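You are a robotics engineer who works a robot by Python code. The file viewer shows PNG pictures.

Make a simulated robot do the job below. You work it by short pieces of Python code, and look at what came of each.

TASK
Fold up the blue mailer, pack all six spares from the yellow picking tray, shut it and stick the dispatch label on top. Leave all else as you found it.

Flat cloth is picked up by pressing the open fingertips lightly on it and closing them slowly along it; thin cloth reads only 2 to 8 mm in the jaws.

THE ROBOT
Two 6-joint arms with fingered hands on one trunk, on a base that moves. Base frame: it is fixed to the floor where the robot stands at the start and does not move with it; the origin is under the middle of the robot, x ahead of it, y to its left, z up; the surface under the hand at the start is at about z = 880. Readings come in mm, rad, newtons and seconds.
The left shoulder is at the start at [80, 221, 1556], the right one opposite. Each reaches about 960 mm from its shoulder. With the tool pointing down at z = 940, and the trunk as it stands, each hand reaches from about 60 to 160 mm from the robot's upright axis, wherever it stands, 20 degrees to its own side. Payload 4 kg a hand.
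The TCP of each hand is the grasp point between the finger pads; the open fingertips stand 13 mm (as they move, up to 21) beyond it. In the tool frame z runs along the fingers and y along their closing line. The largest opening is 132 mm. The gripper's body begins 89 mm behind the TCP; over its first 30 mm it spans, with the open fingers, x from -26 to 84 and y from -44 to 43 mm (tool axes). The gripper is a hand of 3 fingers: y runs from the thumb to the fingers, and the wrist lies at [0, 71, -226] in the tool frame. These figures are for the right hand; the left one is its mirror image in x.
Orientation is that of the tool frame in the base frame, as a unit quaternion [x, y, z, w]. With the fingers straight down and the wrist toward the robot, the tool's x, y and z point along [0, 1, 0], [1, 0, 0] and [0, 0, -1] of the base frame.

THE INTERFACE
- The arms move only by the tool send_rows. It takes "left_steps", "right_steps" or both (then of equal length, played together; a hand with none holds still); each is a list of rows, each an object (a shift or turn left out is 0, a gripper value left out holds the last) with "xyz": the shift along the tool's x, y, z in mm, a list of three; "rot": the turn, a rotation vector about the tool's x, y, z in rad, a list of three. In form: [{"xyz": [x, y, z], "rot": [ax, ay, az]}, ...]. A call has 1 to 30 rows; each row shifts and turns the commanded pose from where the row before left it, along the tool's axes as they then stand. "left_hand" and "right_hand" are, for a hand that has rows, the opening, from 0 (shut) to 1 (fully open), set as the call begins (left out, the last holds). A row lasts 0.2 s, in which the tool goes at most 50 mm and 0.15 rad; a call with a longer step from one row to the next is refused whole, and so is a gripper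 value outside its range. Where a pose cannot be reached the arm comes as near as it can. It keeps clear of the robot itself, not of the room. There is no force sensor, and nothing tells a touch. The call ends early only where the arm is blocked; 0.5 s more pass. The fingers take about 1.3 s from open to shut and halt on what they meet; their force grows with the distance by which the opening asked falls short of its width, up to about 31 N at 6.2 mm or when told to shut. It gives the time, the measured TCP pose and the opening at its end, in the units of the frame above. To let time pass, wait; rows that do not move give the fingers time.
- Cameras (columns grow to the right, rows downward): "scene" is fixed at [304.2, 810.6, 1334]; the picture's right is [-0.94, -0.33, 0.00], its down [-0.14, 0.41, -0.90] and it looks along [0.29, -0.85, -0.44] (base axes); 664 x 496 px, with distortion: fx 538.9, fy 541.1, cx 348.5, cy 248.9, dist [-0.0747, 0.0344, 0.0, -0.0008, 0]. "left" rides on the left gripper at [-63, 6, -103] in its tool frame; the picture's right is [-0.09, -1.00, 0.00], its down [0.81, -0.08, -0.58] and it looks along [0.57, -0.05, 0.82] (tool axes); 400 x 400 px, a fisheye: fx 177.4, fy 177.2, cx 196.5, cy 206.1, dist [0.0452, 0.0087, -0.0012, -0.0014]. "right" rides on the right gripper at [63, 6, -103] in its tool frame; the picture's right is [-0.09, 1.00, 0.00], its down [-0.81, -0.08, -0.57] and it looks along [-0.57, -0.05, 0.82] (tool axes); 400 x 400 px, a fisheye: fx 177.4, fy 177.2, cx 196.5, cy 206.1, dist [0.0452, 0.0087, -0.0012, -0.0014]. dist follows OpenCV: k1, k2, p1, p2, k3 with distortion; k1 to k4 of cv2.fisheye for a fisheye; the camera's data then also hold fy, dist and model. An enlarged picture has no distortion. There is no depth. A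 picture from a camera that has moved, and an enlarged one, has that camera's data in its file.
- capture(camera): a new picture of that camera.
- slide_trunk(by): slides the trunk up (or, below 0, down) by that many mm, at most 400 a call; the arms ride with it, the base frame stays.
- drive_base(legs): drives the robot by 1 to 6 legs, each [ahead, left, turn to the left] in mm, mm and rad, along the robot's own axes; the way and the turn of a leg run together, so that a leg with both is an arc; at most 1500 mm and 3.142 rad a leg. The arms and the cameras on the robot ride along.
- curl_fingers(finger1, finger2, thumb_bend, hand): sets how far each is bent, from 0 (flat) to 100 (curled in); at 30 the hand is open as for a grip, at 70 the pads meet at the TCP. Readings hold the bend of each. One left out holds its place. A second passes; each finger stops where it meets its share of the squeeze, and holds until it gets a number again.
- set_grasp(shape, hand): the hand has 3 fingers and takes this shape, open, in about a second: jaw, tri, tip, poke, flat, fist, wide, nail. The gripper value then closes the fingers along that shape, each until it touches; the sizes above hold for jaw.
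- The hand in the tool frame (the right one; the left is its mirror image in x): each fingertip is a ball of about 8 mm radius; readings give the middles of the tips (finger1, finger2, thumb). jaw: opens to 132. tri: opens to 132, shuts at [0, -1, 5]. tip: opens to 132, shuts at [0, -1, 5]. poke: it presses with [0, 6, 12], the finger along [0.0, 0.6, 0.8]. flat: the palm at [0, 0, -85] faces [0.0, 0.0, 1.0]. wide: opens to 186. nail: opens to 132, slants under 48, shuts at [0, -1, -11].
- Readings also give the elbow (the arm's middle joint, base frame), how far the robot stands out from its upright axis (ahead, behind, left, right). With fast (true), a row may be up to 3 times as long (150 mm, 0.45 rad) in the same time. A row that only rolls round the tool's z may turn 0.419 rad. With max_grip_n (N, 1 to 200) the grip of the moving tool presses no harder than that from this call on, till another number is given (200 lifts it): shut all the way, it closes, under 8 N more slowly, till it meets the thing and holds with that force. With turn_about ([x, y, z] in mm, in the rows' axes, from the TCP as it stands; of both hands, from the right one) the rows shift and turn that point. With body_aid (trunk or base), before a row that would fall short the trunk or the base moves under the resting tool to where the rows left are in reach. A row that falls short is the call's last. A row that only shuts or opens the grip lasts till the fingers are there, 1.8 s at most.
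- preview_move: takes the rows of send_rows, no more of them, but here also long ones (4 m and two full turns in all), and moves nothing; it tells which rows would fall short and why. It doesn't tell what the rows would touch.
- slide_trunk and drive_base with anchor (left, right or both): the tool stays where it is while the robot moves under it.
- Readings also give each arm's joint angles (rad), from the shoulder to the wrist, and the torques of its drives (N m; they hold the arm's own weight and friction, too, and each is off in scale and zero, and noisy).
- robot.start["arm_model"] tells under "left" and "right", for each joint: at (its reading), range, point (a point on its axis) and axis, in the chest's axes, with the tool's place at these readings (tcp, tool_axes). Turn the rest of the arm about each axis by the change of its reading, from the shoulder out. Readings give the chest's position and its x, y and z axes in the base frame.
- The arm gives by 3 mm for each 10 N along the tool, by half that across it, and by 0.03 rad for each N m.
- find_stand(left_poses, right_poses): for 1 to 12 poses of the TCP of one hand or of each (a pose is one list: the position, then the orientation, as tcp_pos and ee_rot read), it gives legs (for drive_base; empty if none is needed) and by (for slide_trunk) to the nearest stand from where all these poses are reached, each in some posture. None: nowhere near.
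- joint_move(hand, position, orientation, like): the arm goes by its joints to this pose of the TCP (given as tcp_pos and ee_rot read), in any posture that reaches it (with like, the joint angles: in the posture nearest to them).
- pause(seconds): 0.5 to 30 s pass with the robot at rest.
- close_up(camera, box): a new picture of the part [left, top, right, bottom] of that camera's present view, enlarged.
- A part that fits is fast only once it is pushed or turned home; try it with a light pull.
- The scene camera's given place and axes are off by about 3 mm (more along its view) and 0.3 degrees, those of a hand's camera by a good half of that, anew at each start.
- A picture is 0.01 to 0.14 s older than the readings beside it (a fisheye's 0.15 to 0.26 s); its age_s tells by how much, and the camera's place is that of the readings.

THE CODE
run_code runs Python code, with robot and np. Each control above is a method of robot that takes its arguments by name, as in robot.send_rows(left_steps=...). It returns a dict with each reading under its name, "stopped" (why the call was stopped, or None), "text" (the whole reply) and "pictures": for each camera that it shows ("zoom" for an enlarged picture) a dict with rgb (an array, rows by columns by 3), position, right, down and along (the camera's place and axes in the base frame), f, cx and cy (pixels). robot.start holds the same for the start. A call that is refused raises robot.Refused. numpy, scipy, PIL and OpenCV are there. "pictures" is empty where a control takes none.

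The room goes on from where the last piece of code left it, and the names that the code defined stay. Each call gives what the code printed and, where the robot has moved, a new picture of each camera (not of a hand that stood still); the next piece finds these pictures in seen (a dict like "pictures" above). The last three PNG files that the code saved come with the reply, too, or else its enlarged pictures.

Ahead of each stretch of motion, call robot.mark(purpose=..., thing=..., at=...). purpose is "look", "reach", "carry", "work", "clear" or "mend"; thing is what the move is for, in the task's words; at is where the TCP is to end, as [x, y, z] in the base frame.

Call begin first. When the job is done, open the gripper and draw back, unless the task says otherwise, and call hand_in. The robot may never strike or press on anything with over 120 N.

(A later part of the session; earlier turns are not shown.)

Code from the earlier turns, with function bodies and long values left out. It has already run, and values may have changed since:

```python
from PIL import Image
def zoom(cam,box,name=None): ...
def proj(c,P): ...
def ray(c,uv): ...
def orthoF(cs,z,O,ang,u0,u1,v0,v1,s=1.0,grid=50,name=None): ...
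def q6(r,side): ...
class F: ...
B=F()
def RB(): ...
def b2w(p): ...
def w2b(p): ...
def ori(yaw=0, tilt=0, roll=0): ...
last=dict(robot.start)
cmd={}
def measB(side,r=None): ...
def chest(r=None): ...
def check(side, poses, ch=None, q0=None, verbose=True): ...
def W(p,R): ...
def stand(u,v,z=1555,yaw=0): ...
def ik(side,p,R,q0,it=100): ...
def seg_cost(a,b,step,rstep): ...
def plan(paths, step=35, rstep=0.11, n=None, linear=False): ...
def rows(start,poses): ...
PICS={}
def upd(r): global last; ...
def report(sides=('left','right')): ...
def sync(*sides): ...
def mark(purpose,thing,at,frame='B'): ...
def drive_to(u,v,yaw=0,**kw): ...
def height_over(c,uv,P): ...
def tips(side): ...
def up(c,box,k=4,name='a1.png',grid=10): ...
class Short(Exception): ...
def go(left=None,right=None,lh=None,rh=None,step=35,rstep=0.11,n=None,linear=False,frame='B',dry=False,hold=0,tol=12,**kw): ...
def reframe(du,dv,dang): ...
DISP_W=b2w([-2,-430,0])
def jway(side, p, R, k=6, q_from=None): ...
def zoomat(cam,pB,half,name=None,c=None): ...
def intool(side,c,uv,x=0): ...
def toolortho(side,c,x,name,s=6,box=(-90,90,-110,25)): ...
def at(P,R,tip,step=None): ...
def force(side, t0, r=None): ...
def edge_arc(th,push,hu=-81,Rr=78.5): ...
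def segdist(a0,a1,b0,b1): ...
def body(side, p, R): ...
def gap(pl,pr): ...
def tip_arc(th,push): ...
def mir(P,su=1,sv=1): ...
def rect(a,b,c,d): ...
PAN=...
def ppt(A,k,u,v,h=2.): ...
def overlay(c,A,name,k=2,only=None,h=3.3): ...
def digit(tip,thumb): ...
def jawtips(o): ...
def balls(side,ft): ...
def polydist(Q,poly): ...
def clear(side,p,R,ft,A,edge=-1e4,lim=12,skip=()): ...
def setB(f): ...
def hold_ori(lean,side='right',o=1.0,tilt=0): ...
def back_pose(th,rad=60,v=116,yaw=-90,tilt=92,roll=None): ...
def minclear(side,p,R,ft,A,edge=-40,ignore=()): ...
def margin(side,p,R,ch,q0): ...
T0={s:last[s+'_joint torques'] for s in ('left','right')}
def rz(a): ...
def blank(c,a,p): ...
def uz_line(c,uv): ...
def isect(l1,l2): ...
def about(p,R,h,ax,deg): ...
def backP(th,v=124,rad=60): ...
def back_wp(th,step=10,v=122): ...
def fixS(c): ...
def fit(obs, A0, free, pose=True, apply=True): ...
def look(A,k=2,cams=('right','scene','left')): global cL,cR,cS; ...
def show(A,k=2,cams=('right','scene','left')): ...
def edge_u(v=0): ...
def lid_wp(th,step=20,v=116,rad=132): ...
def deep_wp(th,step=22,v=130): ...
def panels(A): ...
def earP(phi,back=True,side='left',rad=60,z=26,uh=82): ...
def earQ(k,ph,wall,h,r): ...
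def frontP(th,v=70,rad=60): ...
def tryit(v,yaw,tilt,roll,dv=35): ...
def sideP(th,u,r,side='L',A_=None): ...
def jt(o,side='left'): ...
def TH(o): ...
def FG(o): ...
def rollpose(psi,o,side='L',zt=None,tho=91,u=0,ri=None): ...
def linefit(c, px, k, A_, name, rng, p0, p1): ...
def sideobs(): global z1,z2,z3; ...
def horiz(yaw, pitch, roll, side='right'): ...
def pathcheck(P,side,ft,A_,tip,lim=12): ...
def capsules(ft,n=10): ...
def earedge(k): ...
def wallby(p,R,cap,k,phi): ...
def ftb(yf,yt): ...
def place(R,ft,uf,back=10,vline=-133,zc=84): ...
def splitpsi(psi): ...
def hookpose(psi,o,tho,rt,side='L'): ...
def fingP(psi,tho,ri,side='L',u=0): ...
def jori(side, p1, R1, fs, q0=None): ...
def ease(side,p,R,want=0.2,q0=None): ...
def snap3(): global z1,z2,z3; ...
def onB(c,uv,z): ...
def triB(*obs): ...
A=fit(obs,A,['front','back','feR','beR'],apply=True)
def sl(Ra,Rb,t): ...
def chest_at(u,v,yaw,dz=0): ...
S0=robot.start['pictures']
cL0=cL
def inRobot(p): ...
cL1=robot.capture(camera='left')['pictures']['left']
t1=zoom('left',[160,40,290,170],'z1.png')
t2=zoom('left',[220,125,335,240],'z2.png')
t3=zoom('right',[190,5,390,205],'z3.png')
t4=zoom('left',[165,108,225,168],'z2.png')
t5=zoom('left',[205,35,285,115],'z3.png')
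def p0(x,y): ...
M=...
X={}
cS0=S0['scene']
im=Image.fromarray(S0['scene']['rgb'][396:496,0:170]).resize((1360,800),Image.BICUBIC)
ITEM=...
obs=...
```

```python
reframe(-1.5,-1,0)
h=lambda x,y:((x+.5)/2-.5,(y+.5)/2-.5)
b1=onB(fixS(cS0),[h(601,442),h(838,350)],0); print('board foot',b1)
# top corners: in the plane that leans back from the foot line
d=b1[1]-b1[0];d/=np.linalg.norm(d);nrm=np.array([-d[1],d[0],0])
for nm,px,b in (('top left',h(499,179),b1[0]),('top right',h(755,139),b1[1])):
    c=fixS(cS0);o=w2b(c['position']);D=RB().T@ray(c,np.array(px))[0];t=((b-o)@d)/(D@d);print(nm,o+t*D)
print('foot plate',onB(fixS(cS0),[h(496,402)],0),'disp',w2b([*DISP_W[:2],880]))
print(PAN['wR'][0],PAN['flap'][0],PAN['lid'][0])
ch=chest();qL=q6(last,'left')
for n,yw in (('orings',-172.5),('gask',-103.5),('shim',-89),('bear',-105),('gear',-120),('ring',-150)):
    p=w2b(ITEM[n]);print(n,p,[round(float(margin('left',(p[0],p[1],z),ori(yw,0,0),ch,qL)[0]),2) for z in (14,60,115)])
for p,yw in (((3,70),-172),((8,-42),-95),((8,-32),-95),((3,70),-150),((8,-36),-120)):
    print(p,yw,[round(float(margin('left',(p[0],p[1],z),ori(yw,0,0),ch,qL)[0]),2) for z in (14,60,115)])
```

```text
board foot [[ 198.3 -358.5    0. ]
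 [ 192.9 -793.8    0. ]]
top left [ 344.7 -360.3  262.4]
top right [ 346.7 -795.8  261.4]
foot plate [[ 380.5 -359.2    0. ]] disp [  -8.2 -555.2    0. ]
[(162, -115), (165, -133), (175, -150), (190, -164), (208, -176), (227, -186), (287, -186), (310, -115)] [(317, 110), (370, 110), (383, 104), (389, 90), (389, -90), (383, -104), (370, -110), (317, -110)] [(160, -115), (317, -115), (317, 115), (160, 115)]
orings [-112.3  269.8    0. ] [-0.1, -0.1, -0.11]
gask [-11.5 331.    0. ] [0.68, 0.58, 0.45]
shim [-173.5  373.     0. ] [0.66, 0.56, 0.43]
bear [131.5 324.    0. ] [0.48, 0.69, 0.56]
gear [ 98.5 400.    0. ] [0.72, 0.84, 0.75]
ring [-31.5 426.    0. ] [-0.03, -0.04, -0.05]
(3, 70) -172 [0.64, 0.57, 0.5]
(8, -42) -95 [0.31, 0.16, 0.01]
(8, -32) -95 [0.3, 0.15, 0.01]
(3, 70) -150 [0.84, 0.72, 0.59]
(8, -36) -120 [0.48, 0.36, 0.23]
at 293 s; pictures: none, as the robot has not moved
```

```python
def grip(side,val,**kw):
    r=upd(robot.send_rows(**{side+'_steps':[{'xyz':[0,0,0]}],side+'_hand':val},**kw))
    print(side,'grip',r[side+'_grip_width'],r[side+'_bend'],tips(side).round(1).tolist(),'t',r['time'])
    return r
def IT(n,z): p=w2b(ITEM[n]);return np.array([p[0],p[1],z])
Ro=ori(-163,0,0)
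wl=[(IT('orings',120)+[2,8,0],ori(-138,3,0)),(IT('orings',62),Ro),(IT('orings',28),Ro,20),(IT('orings',14),Ro,9)]
wr=[((0,-126,46),ori(90,18,0),4),((0,-129,106),ori(90,22,0),30),((-15,-185,135),ori(85,35,0)),((-30,-235,150),ori(80,45,0))]
P=go(left=wl,right=wr,dry=True,rstep=0.14)
pathcheck(P,'right',jt(0.3),A,np.zeros(3))
mark('reach','O-RINGS carton in the yellow picking tray',IT('orings',14))
r=go(left=wl,right=wr,rstep=0.14,lh=0.6,rh=0.3)
print(tips('left'))
cL=robot.capture(camera='left')['pictures']['left'];Image.fromarray(cL['rgb']).resize((800,800),Image.BICUBIC).save('a1.png')
```

```text
left margin 0.17 (joint 5, row 5) err 0.000 maxstep 0.15 end [-0.02, -0.37, 1.84, -0.22, -0.8, -2.8]
right margin 0.13 (joint 4, row 8) err 0.000 maxstep 0.17 end [0.46, -0.03, 1.89, 0.09, -1.87, -1.76]
rows 9 every row is in reach
left fingertips at the last pose, as now bent (base frame): [[719.0, 536.0, 891.0], [716.0, 512.0, 891.0], [717.0, 524.0, 895.0]]
right fingertips at the last pose, as now bent (base frame): [[594.0, 45.0, 1038.0], [614.0, 32.0, 1038.0], [595.0, 25.0, 1025.0]]
0 [   1. -125.   42.]  260
1 [   0. -126.   45.] f12-iR:12 f22-iR:12 255
2 [  -0. -126.   53.] f12-iR:11 f22-iR:11 258
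3 [  -0. -127.   73.] f12-iR:11 f22-iR:11 266
4 [  -0. -128.   96.]  280
5 [  -2. -136.  114.]  310
6 [ -11. -171.  130.]  350
7 [ -20. -203.  141.]  365
8 [ -30. -235.  150.]  369
left margin 0.17 (joint 5, row 5) err 0.000 maxstep 0.15 end [-0.02, -0.37, 1.84, -0.22, -0.8, -2.8]
right margin 0.13 (joint 4, row 8) err 0.000 maxstep 0.17 end [0.46, -0.03, 1.89, 0.09, -1.87, -1.76]
rows 9
  left B [-111.1  269.8   17.1] err [ 1.2 -0.   3.1] rot [-0.3  0.2  0.1] grip 79.3 bend [46.0, 46.0, 46.0] t 298.7
  right B [ -31.2 -236.6  147.8] err [-1.2 -1.6 -2.2] rot [-0.1 -0.2  0.1] grip 39.5 bend [58.0, 58.0, 58.0] t 298.7
[[-160.3  266.8   12.3]
 [-153.8  244.4   12.5]
 [ -64.7  284.1   12.5]]
at 299 s; pictures: scene, right, left, a1.png
```

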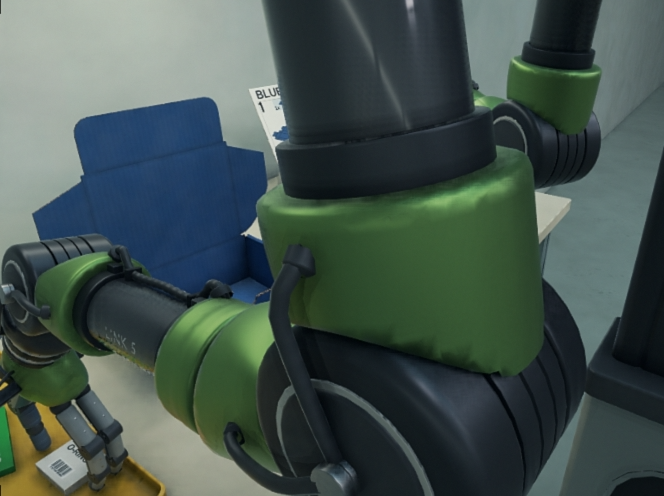

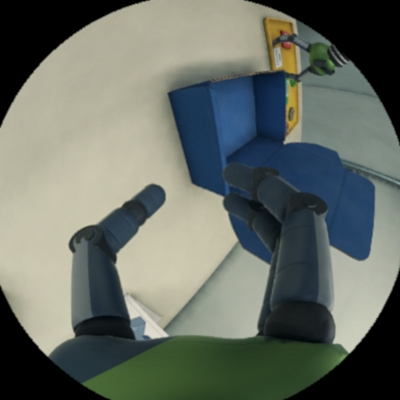

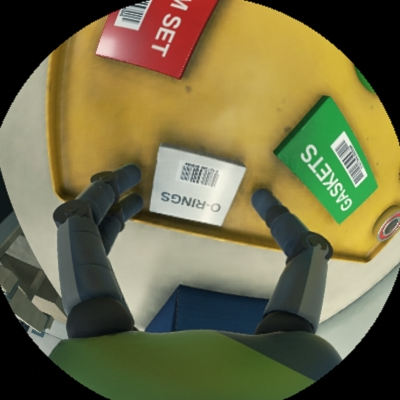

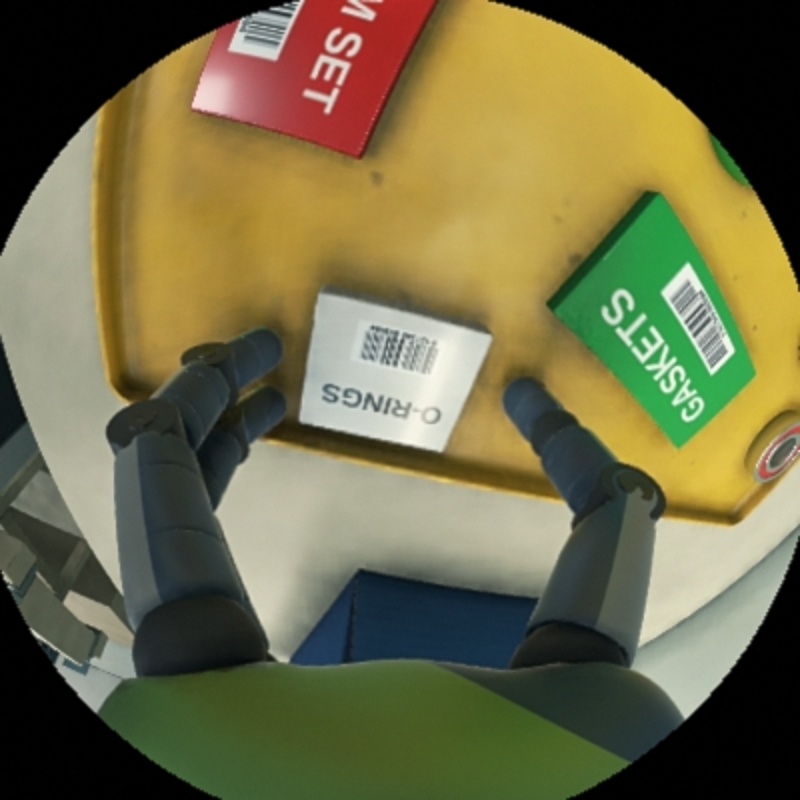

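```python
u1=zoom('left',[135,125,255,245],'z1.png')
for k,a,b in (('or1',(300,421),(44,190)),('or2',(319,292),(218,63)),('or3',(492,333),(340,283)),('or4',(444,452),(171,382))):
    print(k,triB((cL,h(*a)),(t4,b),(cL0,p0(*M[k][0]))))
print('stain',triB((cL,h(376,178)),(t5,(97,373))), 'shim',triB((cL,h(362,153)),(t5,(101,357))),triB((cL,h(192,107)),(t5,(62,224))))
print('gask',triB((cL,h(552,306)),(t2,(35,145))),triB((cL,h(655,195)),(t2,(137,128))),triB((cL,h(756,373)),(t2,(132,289))),triB((cL,h(680,447)),(t2,(47,298))))
print('bear',triB((cL,h(786,455)),(cL0,p0(299,862))))
```

```text
or1 (array([-137.2,  240.1,   12.3]), [0.7, 1.2, 0.7])
or2 (array([-144.3,  291.5,   14. ]), [0.4, 1.1, 0.8])
or3 (array([-87.7, 299.5,  14.1]), [0.5, 0.9, 1.3])
or4 (array([-79.8, 247.4,  12. ]), [1.1, 1.4, 0.6])
stain (array([-141.1,  330. ,   -2.6]), [0.9, 0.9]) shim (array([-147.3,  334.8,    4.4]), [0.1, 0.1]) (array([-201.4,  335.1,   10.1]), [0.4, 0.4])
gask (array([-71.7, 316.6,   9.4]), [0.4, 0.4]) (array([-56.5, 370.9,   5.3]), [1.3, 1.3]) (array([ 46.3, 345.5,  12.3]), [0.7, 0.7]) (array([ 33.3, 291.8,  13. ]), [0.6, 0.6])
bear (array([133.2, 324.5,  16.5]), [1.8, 1.8])
at 299 s; pictures: z1.png
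```

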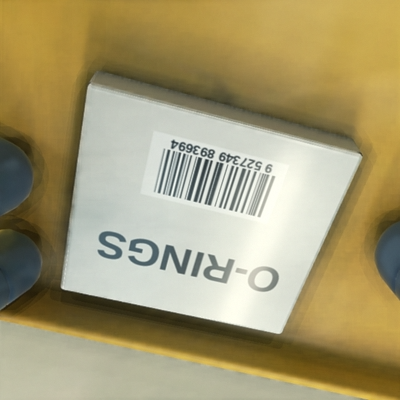

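```python
Ro=ori(-169,0,0)
r=go(left=[(IT('orings',11.8)+[-0.5,0,0],Ro)],n=1)
r=grip('left',0,max_grip_n=10)
```

```text
left margin 0.01 (joint 5, row 0) err 0.000 maxstep 0.00 end [0.02, -0.36, 1.82, -0.09, -0.77, -3.0]
rows 1
  left B [-110.7  265.7   17.6] err [ 2.1 -4.1  5.8] rot [-0.5  0.4  0.7] grip 80.3 bend [45.0, 46.0, 46.0] t 299.5
left grip 70.9 [48.0, 47.0, 49.0] [[-155.2, 271.8, 12.3], [-152.6, 246.4, 13.5], [-66.7, 276.6, 13.0]] t 300.4
at 300 s; pictures: scene, left
```

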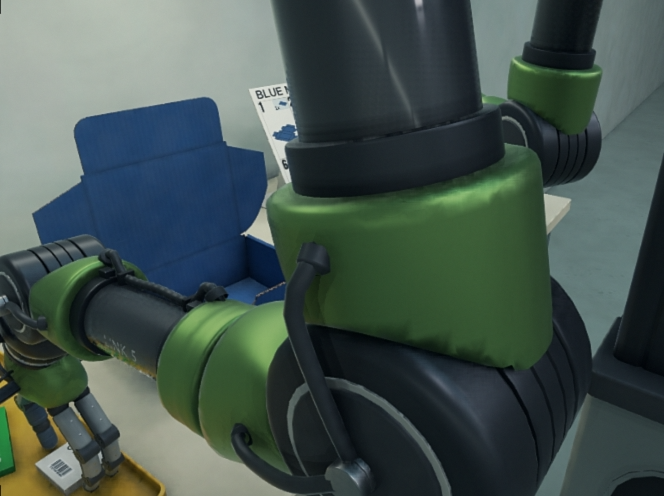

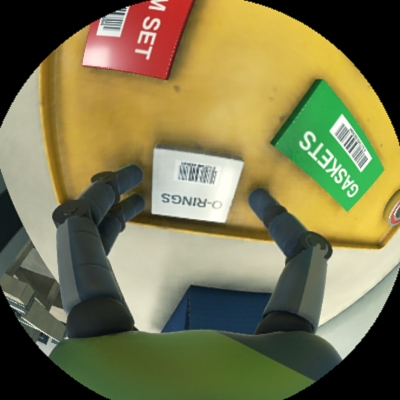

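```python
Ro=ori(-168,0,0)
r=go(left=[(IT('orings',16.3)+[0,0,0],Ro)],n=1,hold=2,lh=0,max_grip_n=12)
print(tips('left'))
u1=zoom('left',[135,125,275,245],'z1.png')
```

```text
left margin 0.03 (joint 5, row 0) err 0.000 maxstep 0.00 end [0.02, -0.37, 1.85, -0.11, -0.79, -2.97]
rows 3
  left B [-110.3  268.3   19.7] err [ 2.  -1.5  3.4] rot [0.2 0.  0.1] grip 57.0 bend [49.0, 47.0, 57.0] t 301.6
[[-154.5  271.4   14.7]
 [-152.8  246.7   14.5]
 [ -82.4  274.    15.5]]
at 302 s; pictures: scene, left, z1.png
```

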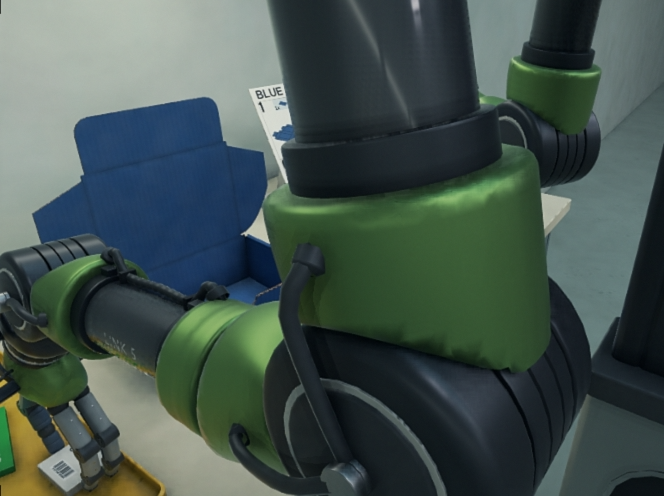

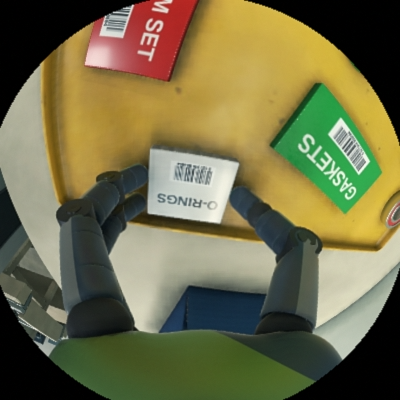

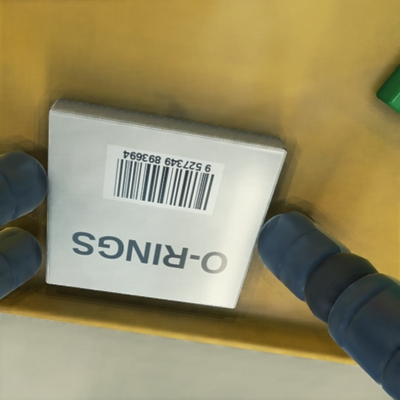

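```python
p=w2b(cmd['left'][0])
Rb=ori(-174,0,0)
wl=[(p+[0,0,12],Ro,8),(p+[6,-14,62],Ro,30),((-55,195,112),Ro),((-4,100,116),Rb),((4,68,80),Rb),((4,66,32),Rb,28),((4,66,16.5),Rb,9)]
P=go(left=wl,dry=True,step=45)
pathcheck(P,'left',last['left_fingertips'],A,np.zeros(3))
mark('carry','O-RINGS carton into the blue mailer',(4,66,17))
r=go(left=wl,step=45)
print(tips('left'))
```

```text
left margin 0.03 (joint 5, row 1) err 0.000 maxstep 0.13 end [-0.54, 0.04, 1.46, -0.44, -0.94, -2.41]
rows 13 every row is in reach
left fingertips at the last pose, as now bent (base frame): [[709.0, 315.0, 893.0], [700.0, 293.0, 893.0], [775.0, 283.0, 894.0]]
0 [-112.  270.   22.] f12-table:8 f22-table:8 th2-table:9 369
1 [-112.  269.   35.]  369
2 [-109.  261.   66.]  368
3 [-99. 246.  89.]  365
4 [-70. 214. 107.]  351
5 [-45. 179. 113.]  328
6 [-24. 140. 115.]  296
7 [ -6. 104. 116.]  264
8 [ 3. 72. 91.]  225
9 [ 4. 67. 59.]  209
10 [ 4. 66. 34.]  202
11 [ 4. 66. 22.] f22-base:5 f12-base:6 th2-base:6 f22-table:8 f12-table:9 th2-table:9 200
12 [ 4. 66. 16.] f12-base:0 f22-base:0 th2-base:1 f12-table:3 f22-table:3 th2-table:4 199
left margin 0.03 (joint 5, row 1) err 0.000 maxstep 0.13 end [-0.54, 0.04, 1.46, -0.44, -0.94, -2.41]
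rows 13
  left B [ 5.1 63.7 17.7] err [ 1.1 -2.3  1.2] rot [ 0.  -0.2  0. ] grip 54.6 bend [50.0, 49.0, 58.0] t 304.8
[[-36.6  72.   12.7]
 [-36.5  46.9  12.7]
 [ 33.   66.7  14.6]]
at 305 s; pictures: scene, left
```

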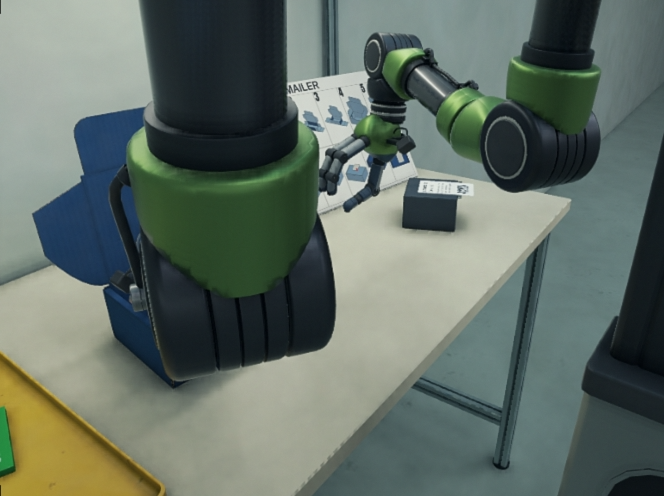

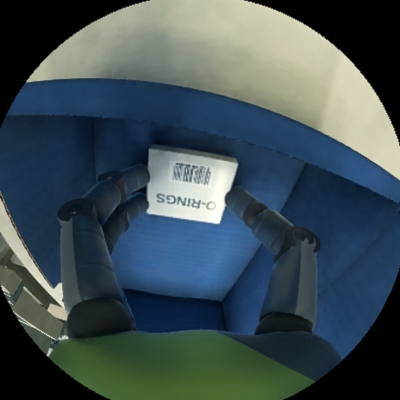

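```python
ITEM['gask']=b2w((-12,331,0))
Rg=ori(-103.5,0,0)
wl=[((4,66,20),Rb,3),((4,66,55),Rb,25),((0,90,108),ori(-165,0,0)),((-8,200,112),ori(-135,0,0)),(IT('gask',72)+[0,-10,0],Rg),(IT('gask',30),Rg,26),(IT('gask',14.8),Rg,9)]
P=go(left=wl,dry=True,step=45,rstep=0.14)
pathcheck(P,'left',jt(0.58),A,np.zeros(3))
mark('reach','GASKETS carton in the yellow picking tray',IT('gask',15))
r=go(left=wl,step=45,rstep=0.14,lh=0.58)
print(tips('left'))
cL=PICS['left'];Image.fromarray(cL['rgb']).resize((800,800),Image.BICUBIC).save('a1.png')
```

```text
left margin 0.55 (joint 4, row 10) err 0.000 maxstep 0.13 end [-0.0, 0.03, 1.46, -0.69, -1.32, -1.76]
rows 15 every row is in reach
left fingertips at the last pose, as now bent (base frame): [[801.0, 516.0, 891.0], [819.0, 500.0, 891.0], [851.0, 565.0, 893.0]]
0 [ 4. 66. 19.] f12-base:3 f22-base:3 th2-base:4 f12-table:6 f22-table:6 th2-table:7 200
1 [ 4. 66. 36.]  203
2 [ 3. 70. 73.]  213
3 [ -0.  92. 108.]  239
4 [ -3. 118. 110.]  254
5 [ -5. 148. 111.]  273
6 [ -7. 180. 112.]  294
7 [ -9. 211. 112.]  315
8 [-10. 247. 106.]  341
9 [-11. 283.  95.]  363
10 [-12. 311.  81.]  367
11 [-12. 324.  64.]  368
12 [-12. 331.  35.]  369
13 [-12. 331.  21.] f12-table:8 f22-table:8 th2-table:9 369
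14 [-12. 331.  15.] f12-table:1 f22-table:1 th2-table:2 369
left margin 0.55 (joint 4, row 10) err 0.000 maxstep 0.13 end [-0.0, 0.03, 1.46, -0.69, -1.32, -1.76]
rows 15
  left B [-12.  331.2  18.5] err [0.  0.2 3.7] rot [-0.5  0.1 -0. ] grip 74.8 bend [47.0, 47.0, 48.0] t 308.3
[[-34.7 289.5  14.2]
 [-11.  283.7  13.7]
 [ -0.9 376.7  14.2]]
Traceback (most recent call last):
  File "code226", line 9, in <module>
    cL=PICS['left'];Image.fromarray(cL['rgb']).resize((800,800),Image.BICUBIC).save('a1.png')
       ~~~~^^^^^^^^
KeyError: 'left'
at 308 s; pictures: scene, left
```

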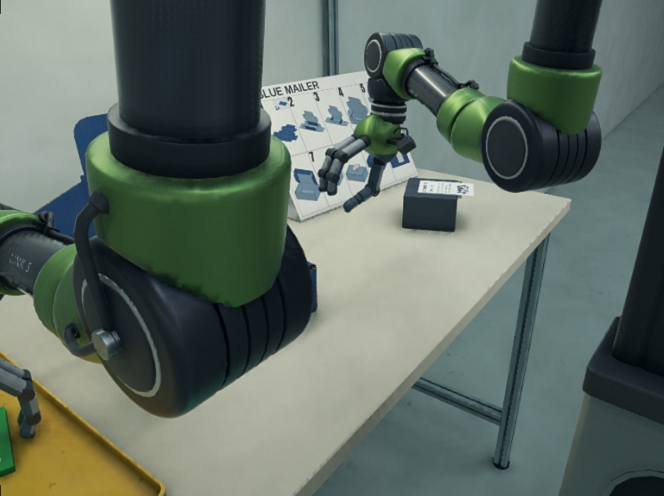

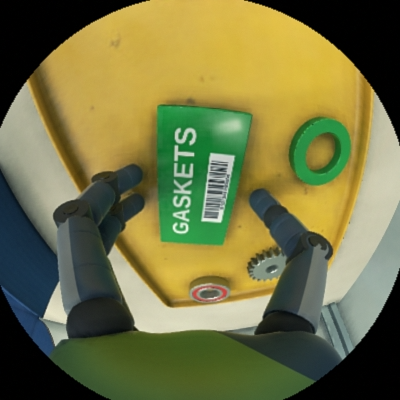

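```python
v1=zoom('left',[180,235,300,325],'z1.png'); v2=zoom('left',[280,110,360,190],'z2.png')
r=go(left=[(IT('gask',12.8),Rg)],n=1,hold=2,lh=0,max_grip_n=12)
print(tips('left'))
```

```text
left margin 0.69 (joint 4, row 0) err 0.000 maxstep 0.00 end [-0.0, 0.04, 1.45, -0.69, -1.32, -1.76]
rows 3
  left B [-11.4 329.9  17.8] err [ 0.6 -1.1  5. ] rot [ 0.  -0.2 -0. ] grip 59.3 bend [50.0, 52.0, 53.0] t 309.6
[[-33.3 293.4  13.1]
 [ -8.7 290.4  12.1]
 [ -2.8 365.7  14.1]]
at 310 s; pictures: scene, left, z1.png, z2.png
```

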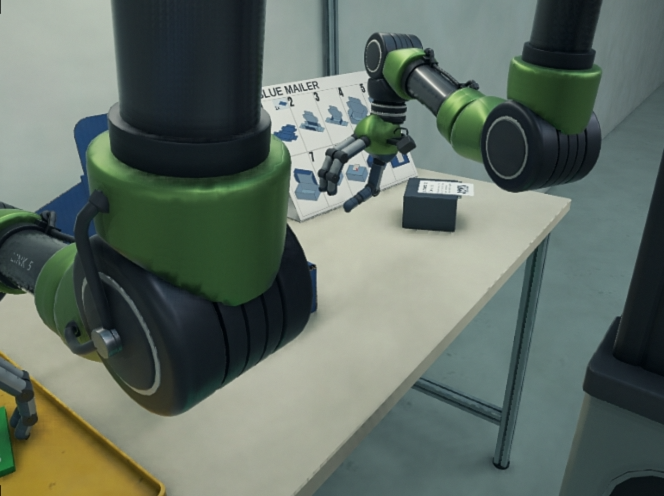

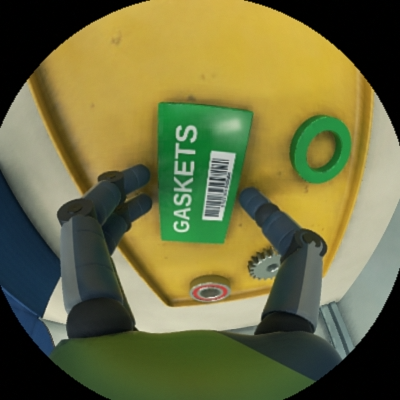

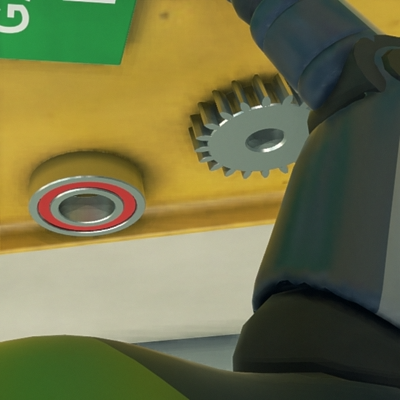

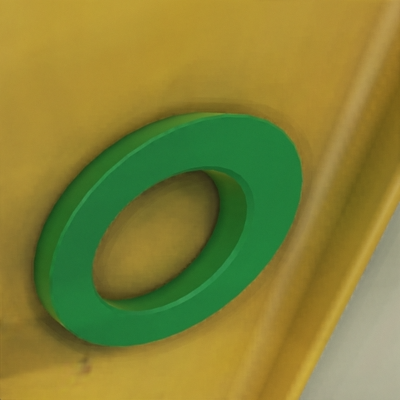

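```python
u1=zoom('left',[115,130,275,250],'z1.png')
print('bear',triB((v1,(87,205)),(cL0,p0(299,862)),(u0:=None) or (v1,(87,205))))
for z in (14,17,20):
    e=onB(v1,[(28,208),(146,206),(87,176),(87,236)],z);print(z,e.round(1).tolist(),np.linalg.norm(e[0]-e[1]),np.linalg.norm(e[2]-e[3]))
print('gear',triB((v1,(265,140)),(t2,(229,323))),'ring',triB((v2,(173,240)),(t2,(255,135))))
e=onB(v2,[(75,340),(280,130)],11);print(e,np.linalg.norm(e[0]-e[1]))
print('rim foot far',onB(v1,[(20,232),(200,210)],4.3),'top',onB(v1,[(20,250),(200,228)],14))
print('rim foot left',onB(v2,[(260,300),(350,90)],4.3))
```

```text
bear (array([138.8, 326. ,  12.5]), [0.3, 0.6, 0.3])
14 [[135.8, 299.3, 14.0], [140.8, 352.5, 14.0], [112.7, 328.4, 14.0], [166.0, 323.4, 14.0]] 53.40164549874121 53.46215835639071
17 [[129.9, 300.4, 17.0], [134.8, 352.1, 17.0], [107.5, 328.8, 17.0], [159.2, 323.8, 17.0]] 51.90159927686648 51.96041233514384
20 [[124.0, 301.6, 20.0], [128.7, 351.8, 20.0], [102.2, 329.1, 20.0], [152.5, 324.3, 20.0]] 50.4015530549917 50.45866631389679
gear (array([ 96.5, 399.7,  13.7]), [0.4, 0.4]) ring (array([-33.2, 425.3,  14.5]), [0.1, 0.1])
[[ -8.1 411.7  11. ]
 [-52.4 441.8  11. ]] 53.60388127669257
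rim foot far [[178.9 287.2   4.3]
 [167.6 380.    4.3]] top [[176.7 288.2  14. ]
 [164.7 377.4  14. ]]
rim foot left [[ -9.6 462.1   4.3]
 [-56.7 458.9   4.3]]
at 310 s; pictures: z1.png
```

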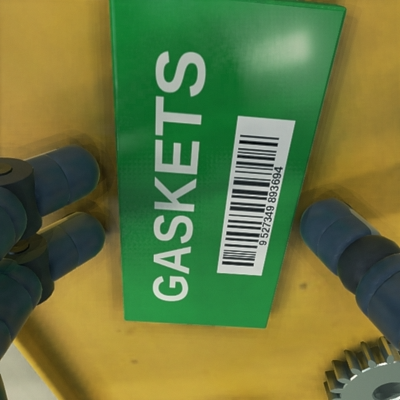

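```python
r=go(left=[(IT('gask',14.8),Rg)],n=1,hold=1,lh=0,max_grip_n=16)
print(tips('left'))
u1=zoom('left',[115,130,275,250],'z1.png')
```

```text
left margin 0.69 (joint 4, row 0) err 0.000 maxstep 0.00 end [-0.0, 0.04, 1.45, -0.68, -1.32, -1.76]
rows 2
  left B [-11.4 329.5  17.5] err [ 0.6 -1.5  2.7] rot [-0.1 -0.2 -0. ] grip 52.4 bend [54.0, 54.0, 55.0] t 310.6
[[-31.8 298.9  13. ]
 [ -7.8 292.6  12.4]
 [ -3.6 360.9  13.2]]
at 311 s; pictures: scene, left, z1.png
```

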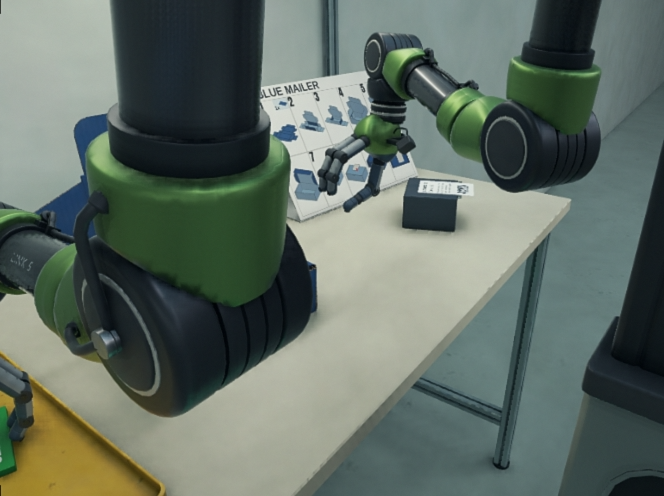

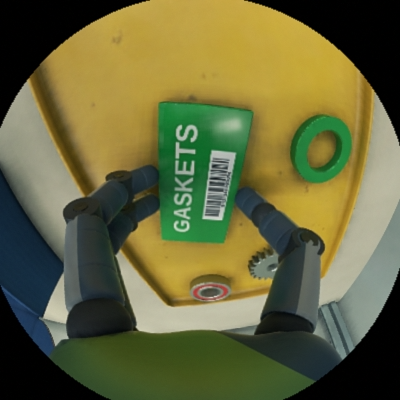

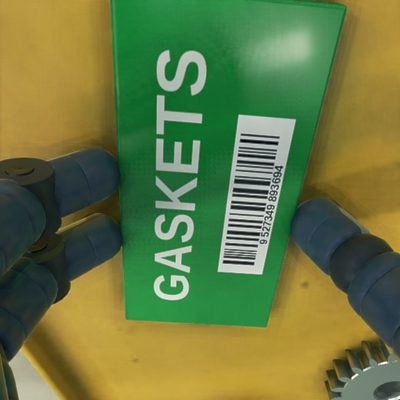

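```python
p=w2b(cmd['left'][0])
Rb=ori(-94,0,0)
wl=[(p+[0,0,12],Rg,8),(p+[0,-14,62],Rg,30),((-8,215,112),ori(-112,0,0)),((0,60,114),ori(-116,0,0)),((6,-28,84),ori(-110,0,0)),((6,-37,32),Rb,28),((6,-37,15.2),Rb,9)]
P=go(left=wl,dry=True,step=45)
pathcheck(P,'left',jt(0.72),A,np.zeros(3))
mark('carry','GASKETS carton into the blue mailer',(6,-37,16))
r=go(left=wl,step=45)
print(tips('left'))
```

```text
left margin 0.20 (joint 4, row 10) err 0.000 maxstep 0.17 end [-0.76, 0.53, 0.75, -0.56, -1.71, -0.91]
rows 17 every row is in reach
left fingertips at the last pose, as now bent (base frame): [[683.0, 170.0, 892.0], [704.0, 159.0, 892.0], [724.0, 225.0, 893.0]]
0 [-12. 331.  20.] f12-table:7 f22-table:7 th2-table:8 370
1 [-12. 330.  33.]  369
2 [-12. 323.  63.]  368
3 [-12. 307.  85.]  367
4 [-10. 268. 102.]  352
5 [ -8. 221. 112.]  312
6 [ -6. 181. 113.]  275
7 [ -4. 139. 113.]  239
8 [ -2.  97. 114.]  203
9 [  0.  57. 114.]  170
10 [  3.   9. 104.]  125
11 [  6. -26.  87.]  87
12 [  6. -32.  69.]  70
13 [  6. -36.  48.] f21-iR:8 f22-iR:9 f21-sR:11 55
14 [  6. -37.  32.] f21-iR:8 f22-iR:8 f11-iR:9 f12-iR:10 f20-iR:10 f20-sR:11 46
15 [  6. -37.  22.] f12-base:5 f22-base:5 th2-base:6 f21-iR:8 f22-iR:8 f12-table:8 42
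16 [  6. -37.  15.] f12-base:-1 f22-base:-1 th2-base:0 f12-table:2 f22-table:2 th2-table:3 39
left margin 0.20 (joint 4, row 10) err 0.000 maxstep 0.17 end [-0.76, 0.53, 0.75, -0.56, -1.71, -0.91]
rows 17
  left B [  8.2 -39.4  23.5] err [ 2.2 -2.4  8.3] rot [-0.4 -0.4  0.2] grip 42.5 bend [58.0, 59.0, 57.0] t 314.7
[[ -5.5 -66.2  20.2]
 [ 18.3 -67.7  19.2]
 [ 10.1 -14.2  21.3]]
at 315 s; pictures: scene, left
```

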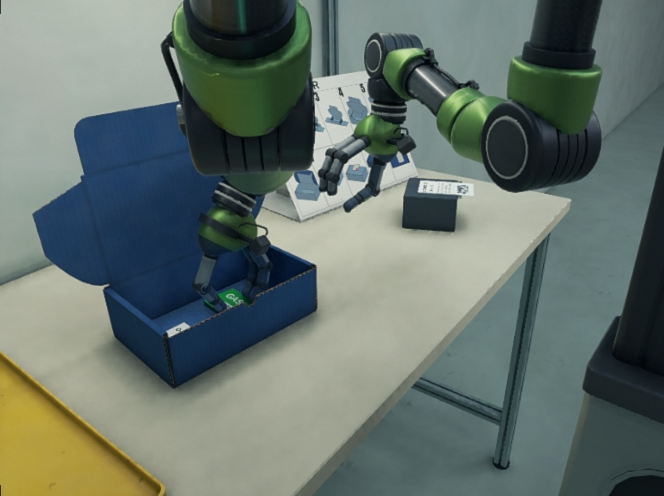

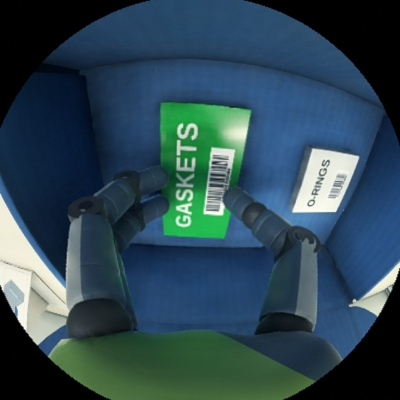

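```python
ITEM['shim']=b2w((-173.3,373,0)); ITEM['bear']=b2w((133,326,0)); ITEM['gear']=b2w((97,400,0)); ITEM['ring']=b2w((-32.5,425.5,0))
Rs=ori(-91.5,0,0)
wl=[((6,-36,28),Rb,7),((4,-30,66),ori(-104,0,0),28),((-8,30,110),ori(-114,0,0)),((-75,190,112),ori(-112,0,0)),(IT('shim',66)+[8,-16,0],ori(-94,0,0)),(IT('shim',21),Rs,22)]
P=go(left=wl,dry=True,step=47,rstep=0.14)
pathcheck(P,'left',jt(0.72),A,np.zeros(3))
mark('reach','SHIM SET carton in the yellow picking tray',IT('shim',16))
r=go(left=wl,step=47,rstep=0.14,lh=0.72)
T0['left']=r['left_joint torques']
print(tips('left'))
u1=zoom('left',[105,110,295,260],'z1.png')
```

```text
left margin 0.18 (joint 4, row 4) err 0.000 maxstep 0.22 end [0.2, -0.33, 1.83, -0.69, -1.33, -1.75]
rows 18 every row is in reach
left fingertips at the last pose, as now bent (base frame): [[680.0, 622.0, 898.0], [702.0, 613.0, 898.0], [713.0, 667.0, 900.0]]
0 [  6. -37.  18.] f12-base:2 f22-base:2 th2-base:3 f12-table:5 f22-table:5 th2-table:6 41
1 [  6. -36.  26.] f21-iR:8 f12-base:9 f22-base:9 f22-iR:9 th2-base:10 f11-iR:10 44
2 [  5. -34.  43.] f21-iR:10 f22-iR:10 53
3 [  4. -29.  69.]  73
4 [-0. -1. 97.]  112
5 [-10.  35. 110.]  150
6 [-24.  69. 111.]  179
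7 [-39. 105. 112.]  212
8 [-55. 143. 112.]  246
9 [-71. 179. 112.]  281
10 [-87. 216. 111.]  315
11 [-108.  257.  104.]  351
12 [-130.  297.   95.]  365
13 [-150.  330.   83.]  370
14 [-163.  353.   70.]  369
15 [-168.  363.   57.]  368
16 [-172.  370.   40.]  366
17 [-173.  373.   21.] f12-table:8 f22-table:8 th2-table:9 365
left margin 0.18 (joint 4, row 4) err 0.000 maxstep 0.22 end [0.2, -0.33, 1.83, -0.69, -1.33, -1.75]
rows 18
  left B [-171.9  370.5   20.8] err [ 1.4 -2.5 -0.2] rot [ 0.2 -0.1 -0. ] grip 95.2 bend [41.0, 41.0, 41.0] t 318.8
[[-186.   315.2   15.2]
 [-161.7  314.1   14.9]
 [-170.5  427.8   17. ]]
at 319 s; pictures: scene, left, z1.png
```

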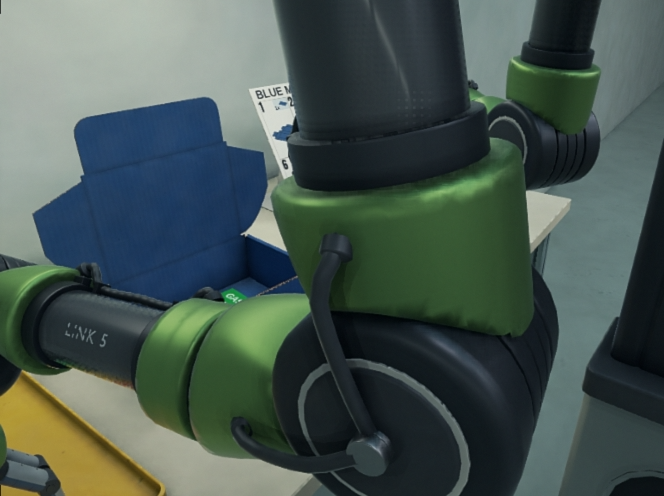

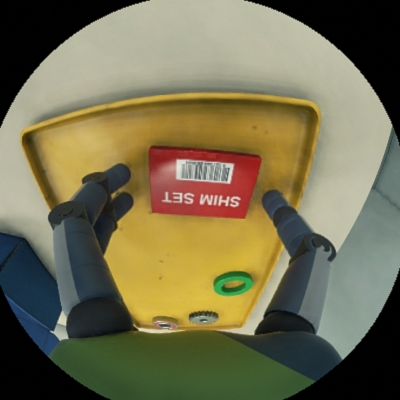

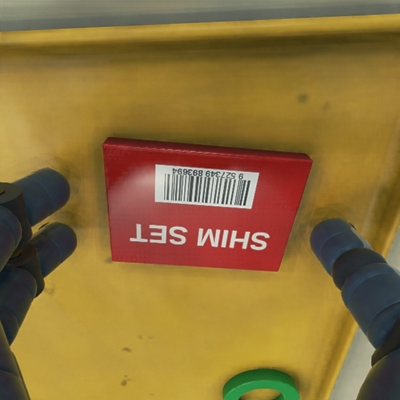

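```python
for a,b in (((104,146),(62,224)),((313,160),(250,110)),((279,271),(268,274)),((112,261),(101,357))): print(triB((u1,a),(t5,b)))
print('stain',triB((u1,(302,98)),(t5,(216,63))))
Rs=ori(-91.5,1,0)
r=go(left=[(IT('shim',17.2)+[-1,1.5,0],Rs)],n=1)
print(force('left',T0['left']),tips('left'))
r=grip('left',0,max_grip_n=8)
u1=zoom('left',[105,110,295,260],'z1.png')
```

```text
(array([-200.7,  335.9,   12.1]), [0.6, 0.6])
(array([-199.7,  413.3,    9.9]), [0.1, 0.1])
(array([-146. ,  412.6,    9.9]), [0.4, 0.4])
(array([-147.5,  334.8,   10.7]), [0.1, 0.1])
stain (array([-219.1,  406.3,    1.9]), [0.1, 0.1])
left margin 0.69 (joint 4, row 0) err 0.000 maxstep 0.00 end [0.22, -0.33, 1.82, -0.67, -1.31, -1.77]
rows 1
  left B [-173.6  371.8   20. ] err [ 0.7 -2.7  2.8] rot [ 0.1 -0.4  0.1] grip 95.2 bend [41.0, 41.0, 41.0] t 319.3
[ 0.   0.7 -0. ] [[-187.6  316.4   15.4]
 [-163.3  315.4   15.2]
 [-172.4  429.1   15.2]]
left grip 73.6 [48.0, 48.0, 47.0] [[-185.9, 330.3, 14.2], [-162.0, 329.5, 14.6], [-172.3, 420.9, 13.9]] t 321.0
at 321 s; pictures: scene, left, z1.png
```

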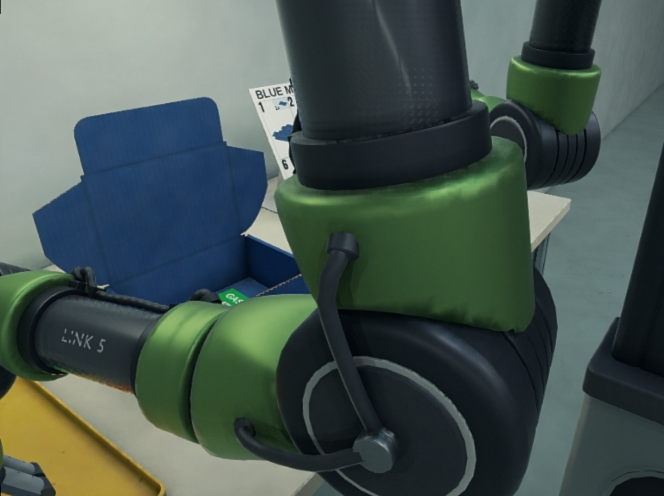

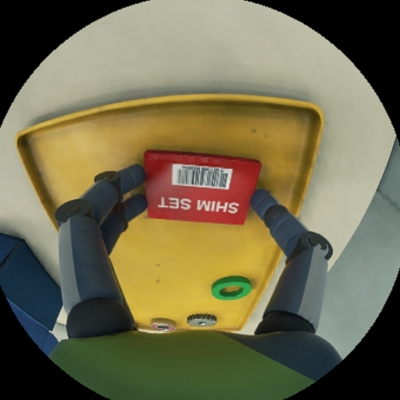

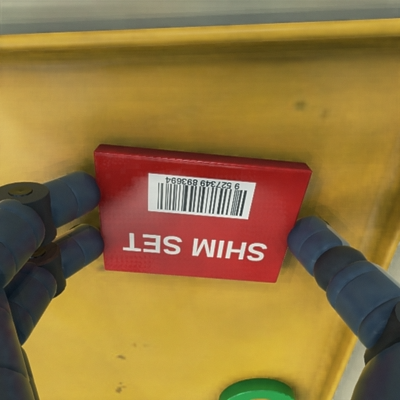

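```python
mark('mend','SHIM SET carton, gripped lower',IT('shim',16))
r=go(left=[(IT('shim',13.8)+[-1,4,0],Rs)],n=2,lh=0.63)
print(force('left',T0['left']),tips('left'))
```

```text
left margin 0.70 (joint 4, row 0) err 0.000 maxstep 0.01 end [0.23, -0.32, 1.8, -0.67, -1.3, -1.77]
rows 2
  left B [-174.8  373.8   17.2] err [-0.5 -3.2  3.4] rot [ 0.5 -0.5  0.1] grip 80.0 bend [46.0, 46.0, 46.0] t 322.0
[-0.5  0.4  6.2] [[-188.2  325.8   13.2]
 [-164.4  326.    12.9]
 [-173.1  423.3   12. ]]
at 322 s; pictures: scene, left
```

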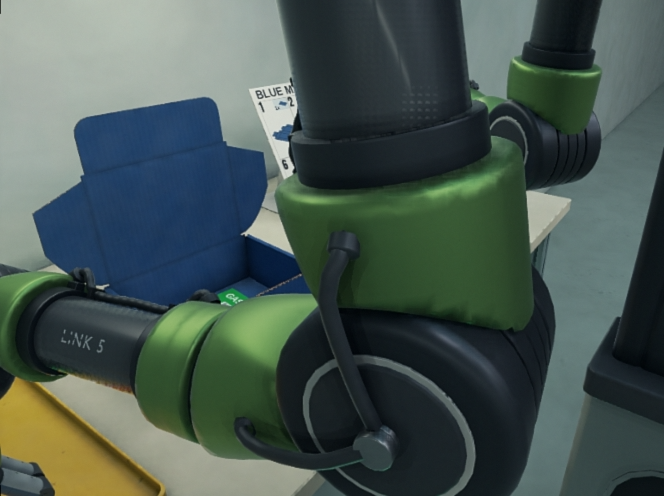

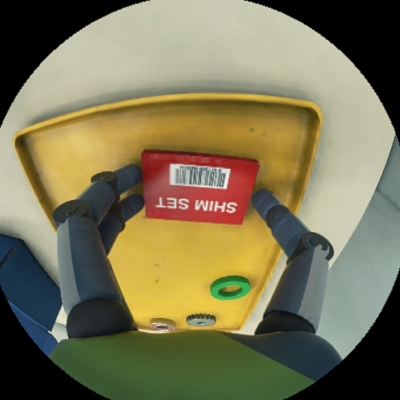

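```python
r=grip('left',0,max_grip_n=10)
print(force('left',T0['left']))
u1=zoom('left',[105,110,295,260],'z1.png')
```

```text
left grip 73.7 [48.0, 48.0, 48.0] [[-187.6, 331.0, 12.0], [-163.8, 329.5, 12.6], [-174.0, 421.8, 14.0]] t 322.9
[-0.   1.7  5. ]
at 323 s; pictures: scene, left, z1.png
```

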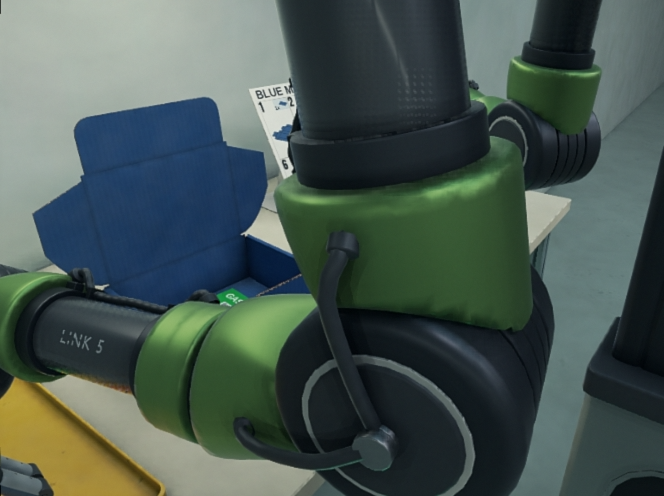

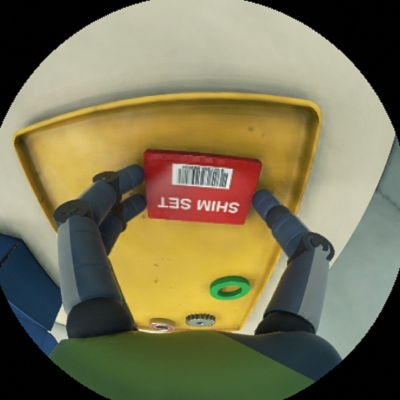

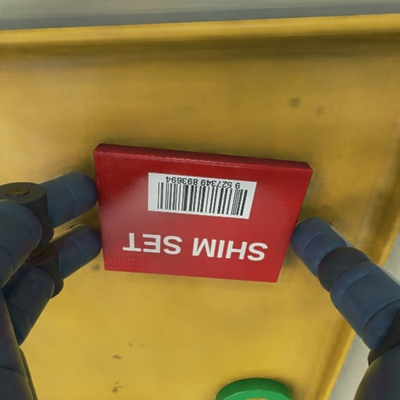

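```python
p=w2b(cmd['left'][0])
mark('carry','SHIM SET carton into the blue mailer',(8,-34,26))
r=go(left=[(p+[0,0,17],Rs,9)],max_grip_n=7)
g=r['left_grip_width'];print(g,force('left',T0['left']))
Rb=ori(-94,1,0)
wl=[(p+[12,-22,60],ori(-95,1,0),34),((-85,215,112),ori(-110,0,0)),((-12,60,114),ori(-116,0,0)),((6,-24,86),ori(-110,0,0)),((7,-32,42),Rb,28),((7,-32,23),Rb,10)]
if g>71.5:
    r=go(left=wl,step=47)
    print(tips('left'))
```

```text
left margin 0.67 (joint 4, row 1) err 0.000 maxstep 0.03 end [0.23, -0.33, 1.86, -0.66, -1.34, -1.8]
rows 2
  left B [-174.1  374.5   32.7] err [ 0.2 -2.5  1.9] rot [ 0.1 -0.2  0.1] grip 73.0 bend [48.0, 48.0, 48.0] t 323.8
73.0 [ 0.4  1.5 -3.2]
left margin 0.20 (joint 4, row 11) err 0.000 maxstep 0.18 end [-0.74, 0.49, 0.84, -0.55, -1.74, -0.95]
rows 18
  left B [  8.2 -32.4  24.6] err [ 1.2 -0.4  1.6] rot [ 0.1 -0.3  0.2] grip 72.9 bend [48.0, 48.0, 48.0] t 327.8
[[ -6.6 -75.   19.8]
 [ 17.4 -77.   20.3]
 [ 11.5  14.   19.8]]
at 328 s; pictures: scene, left
```

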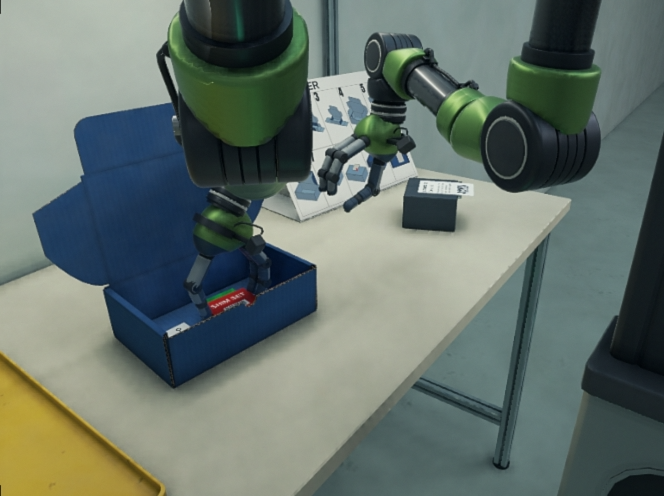

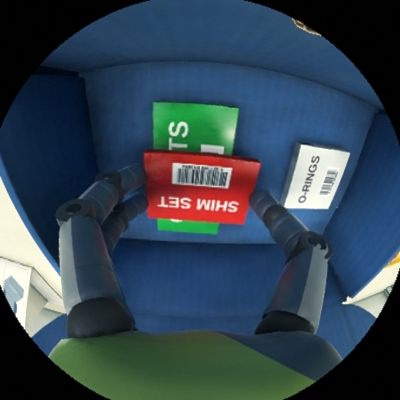

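```python
Rk_=ori(-106,0.5,0)
wl=[((7,-32,27),Rb,4),((5,-28,66),ori(-104,0,0),28),((0,30,110),ori(-114,0,0)),((22,200,114),ori(-114,0,0)),(IT('bear',72)+[-22,-14,0],ori(-108,0,0)),(IT('bear',34)+[0,5,0],Rk_,28),(IT('bear',15.5)+[0,5,0],Rk_,10)]
P=go(left=wl,dry=True,step=47,rstep=0.14)
pathcheck(P,'left',jt(0.62),A,np.zeros(3),lim=20)
```

```text
left margin 0.18 (joint 4, row 3) err 0.000 maxstep 0.24 end [-0.02, 0.5, 0.81, -0.71, -1.16, -1.66]
rows 16 every row is in reach
left fingertips at the last pose, as now bent (base frame): [[932.0, 459.0, 893.0], [951.0, 444.0, 893.0], [998.0, 522.0, 893.0]]
0 [  7. -32.  26.] th2-base:10 f12-base:11 f22-base:11 th2-table:13 f12-table:14 f22-table:14 52
1 [  6. -31.  46.] f21-iR:17 f22-iR:18 f21-sR:19 60
2 [  4. -24.  75.]  81
3 [  1.  13. 105.]  128
4 [ -0.  53. 111.]  164
5 [  1.  96. 113.]  201
6 [  6. 141. 114.]  240
7 [ 15. 183. 114.] f22-sL:18 f22-oL:19 278
8 [ 32. 218. 113.]  311
9 [ 59. 255. 103.]  346
10 [ 88. 289.  88.]  371
11 [111. 312.  72.]  384
12 [126. 325.  52.]  396
13 [133. 331.  33.]  404
14 [133. 331.  22.] f12-table:9 f22-table:9 th2-table:9 407
15 [133. 331.  16.] f12-table:2 f22-table:2 th2-table:3 408
at 328 s; pictures: scene
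```

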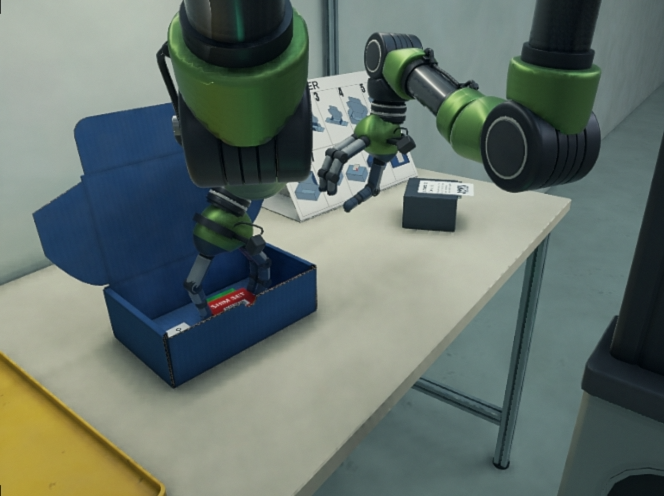

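```python
mark('reach','bearing in the yellow picking tray',IT('bear',17))
r=go(left=wl,step=47,rstep=0.14,lh=0.62)
print(tips('left'))
u1=zoom('left',[105,90,315,270],'z1.png')
```

```text
left margin 0.18 (joint 4, row 3) err 0.000 maxstep 0.24 end [-0.02, 0.5, 0.81, -0.71, -1.16, -1.66]
rows 16
  left B [133.2 330.2  17.6] err [ 0.2 -0.8  2.1] rot [-0.1 -0.1 -0.1] grip 81.8 bend [45.0, 45.0, 46.0] t 331.6
[[108.6 287.2  12.3]
 [131.7 280.2  11.1]
 [146.5 378.6  13.8]]
at 332 s; pictures: scene, left, z1.png
```

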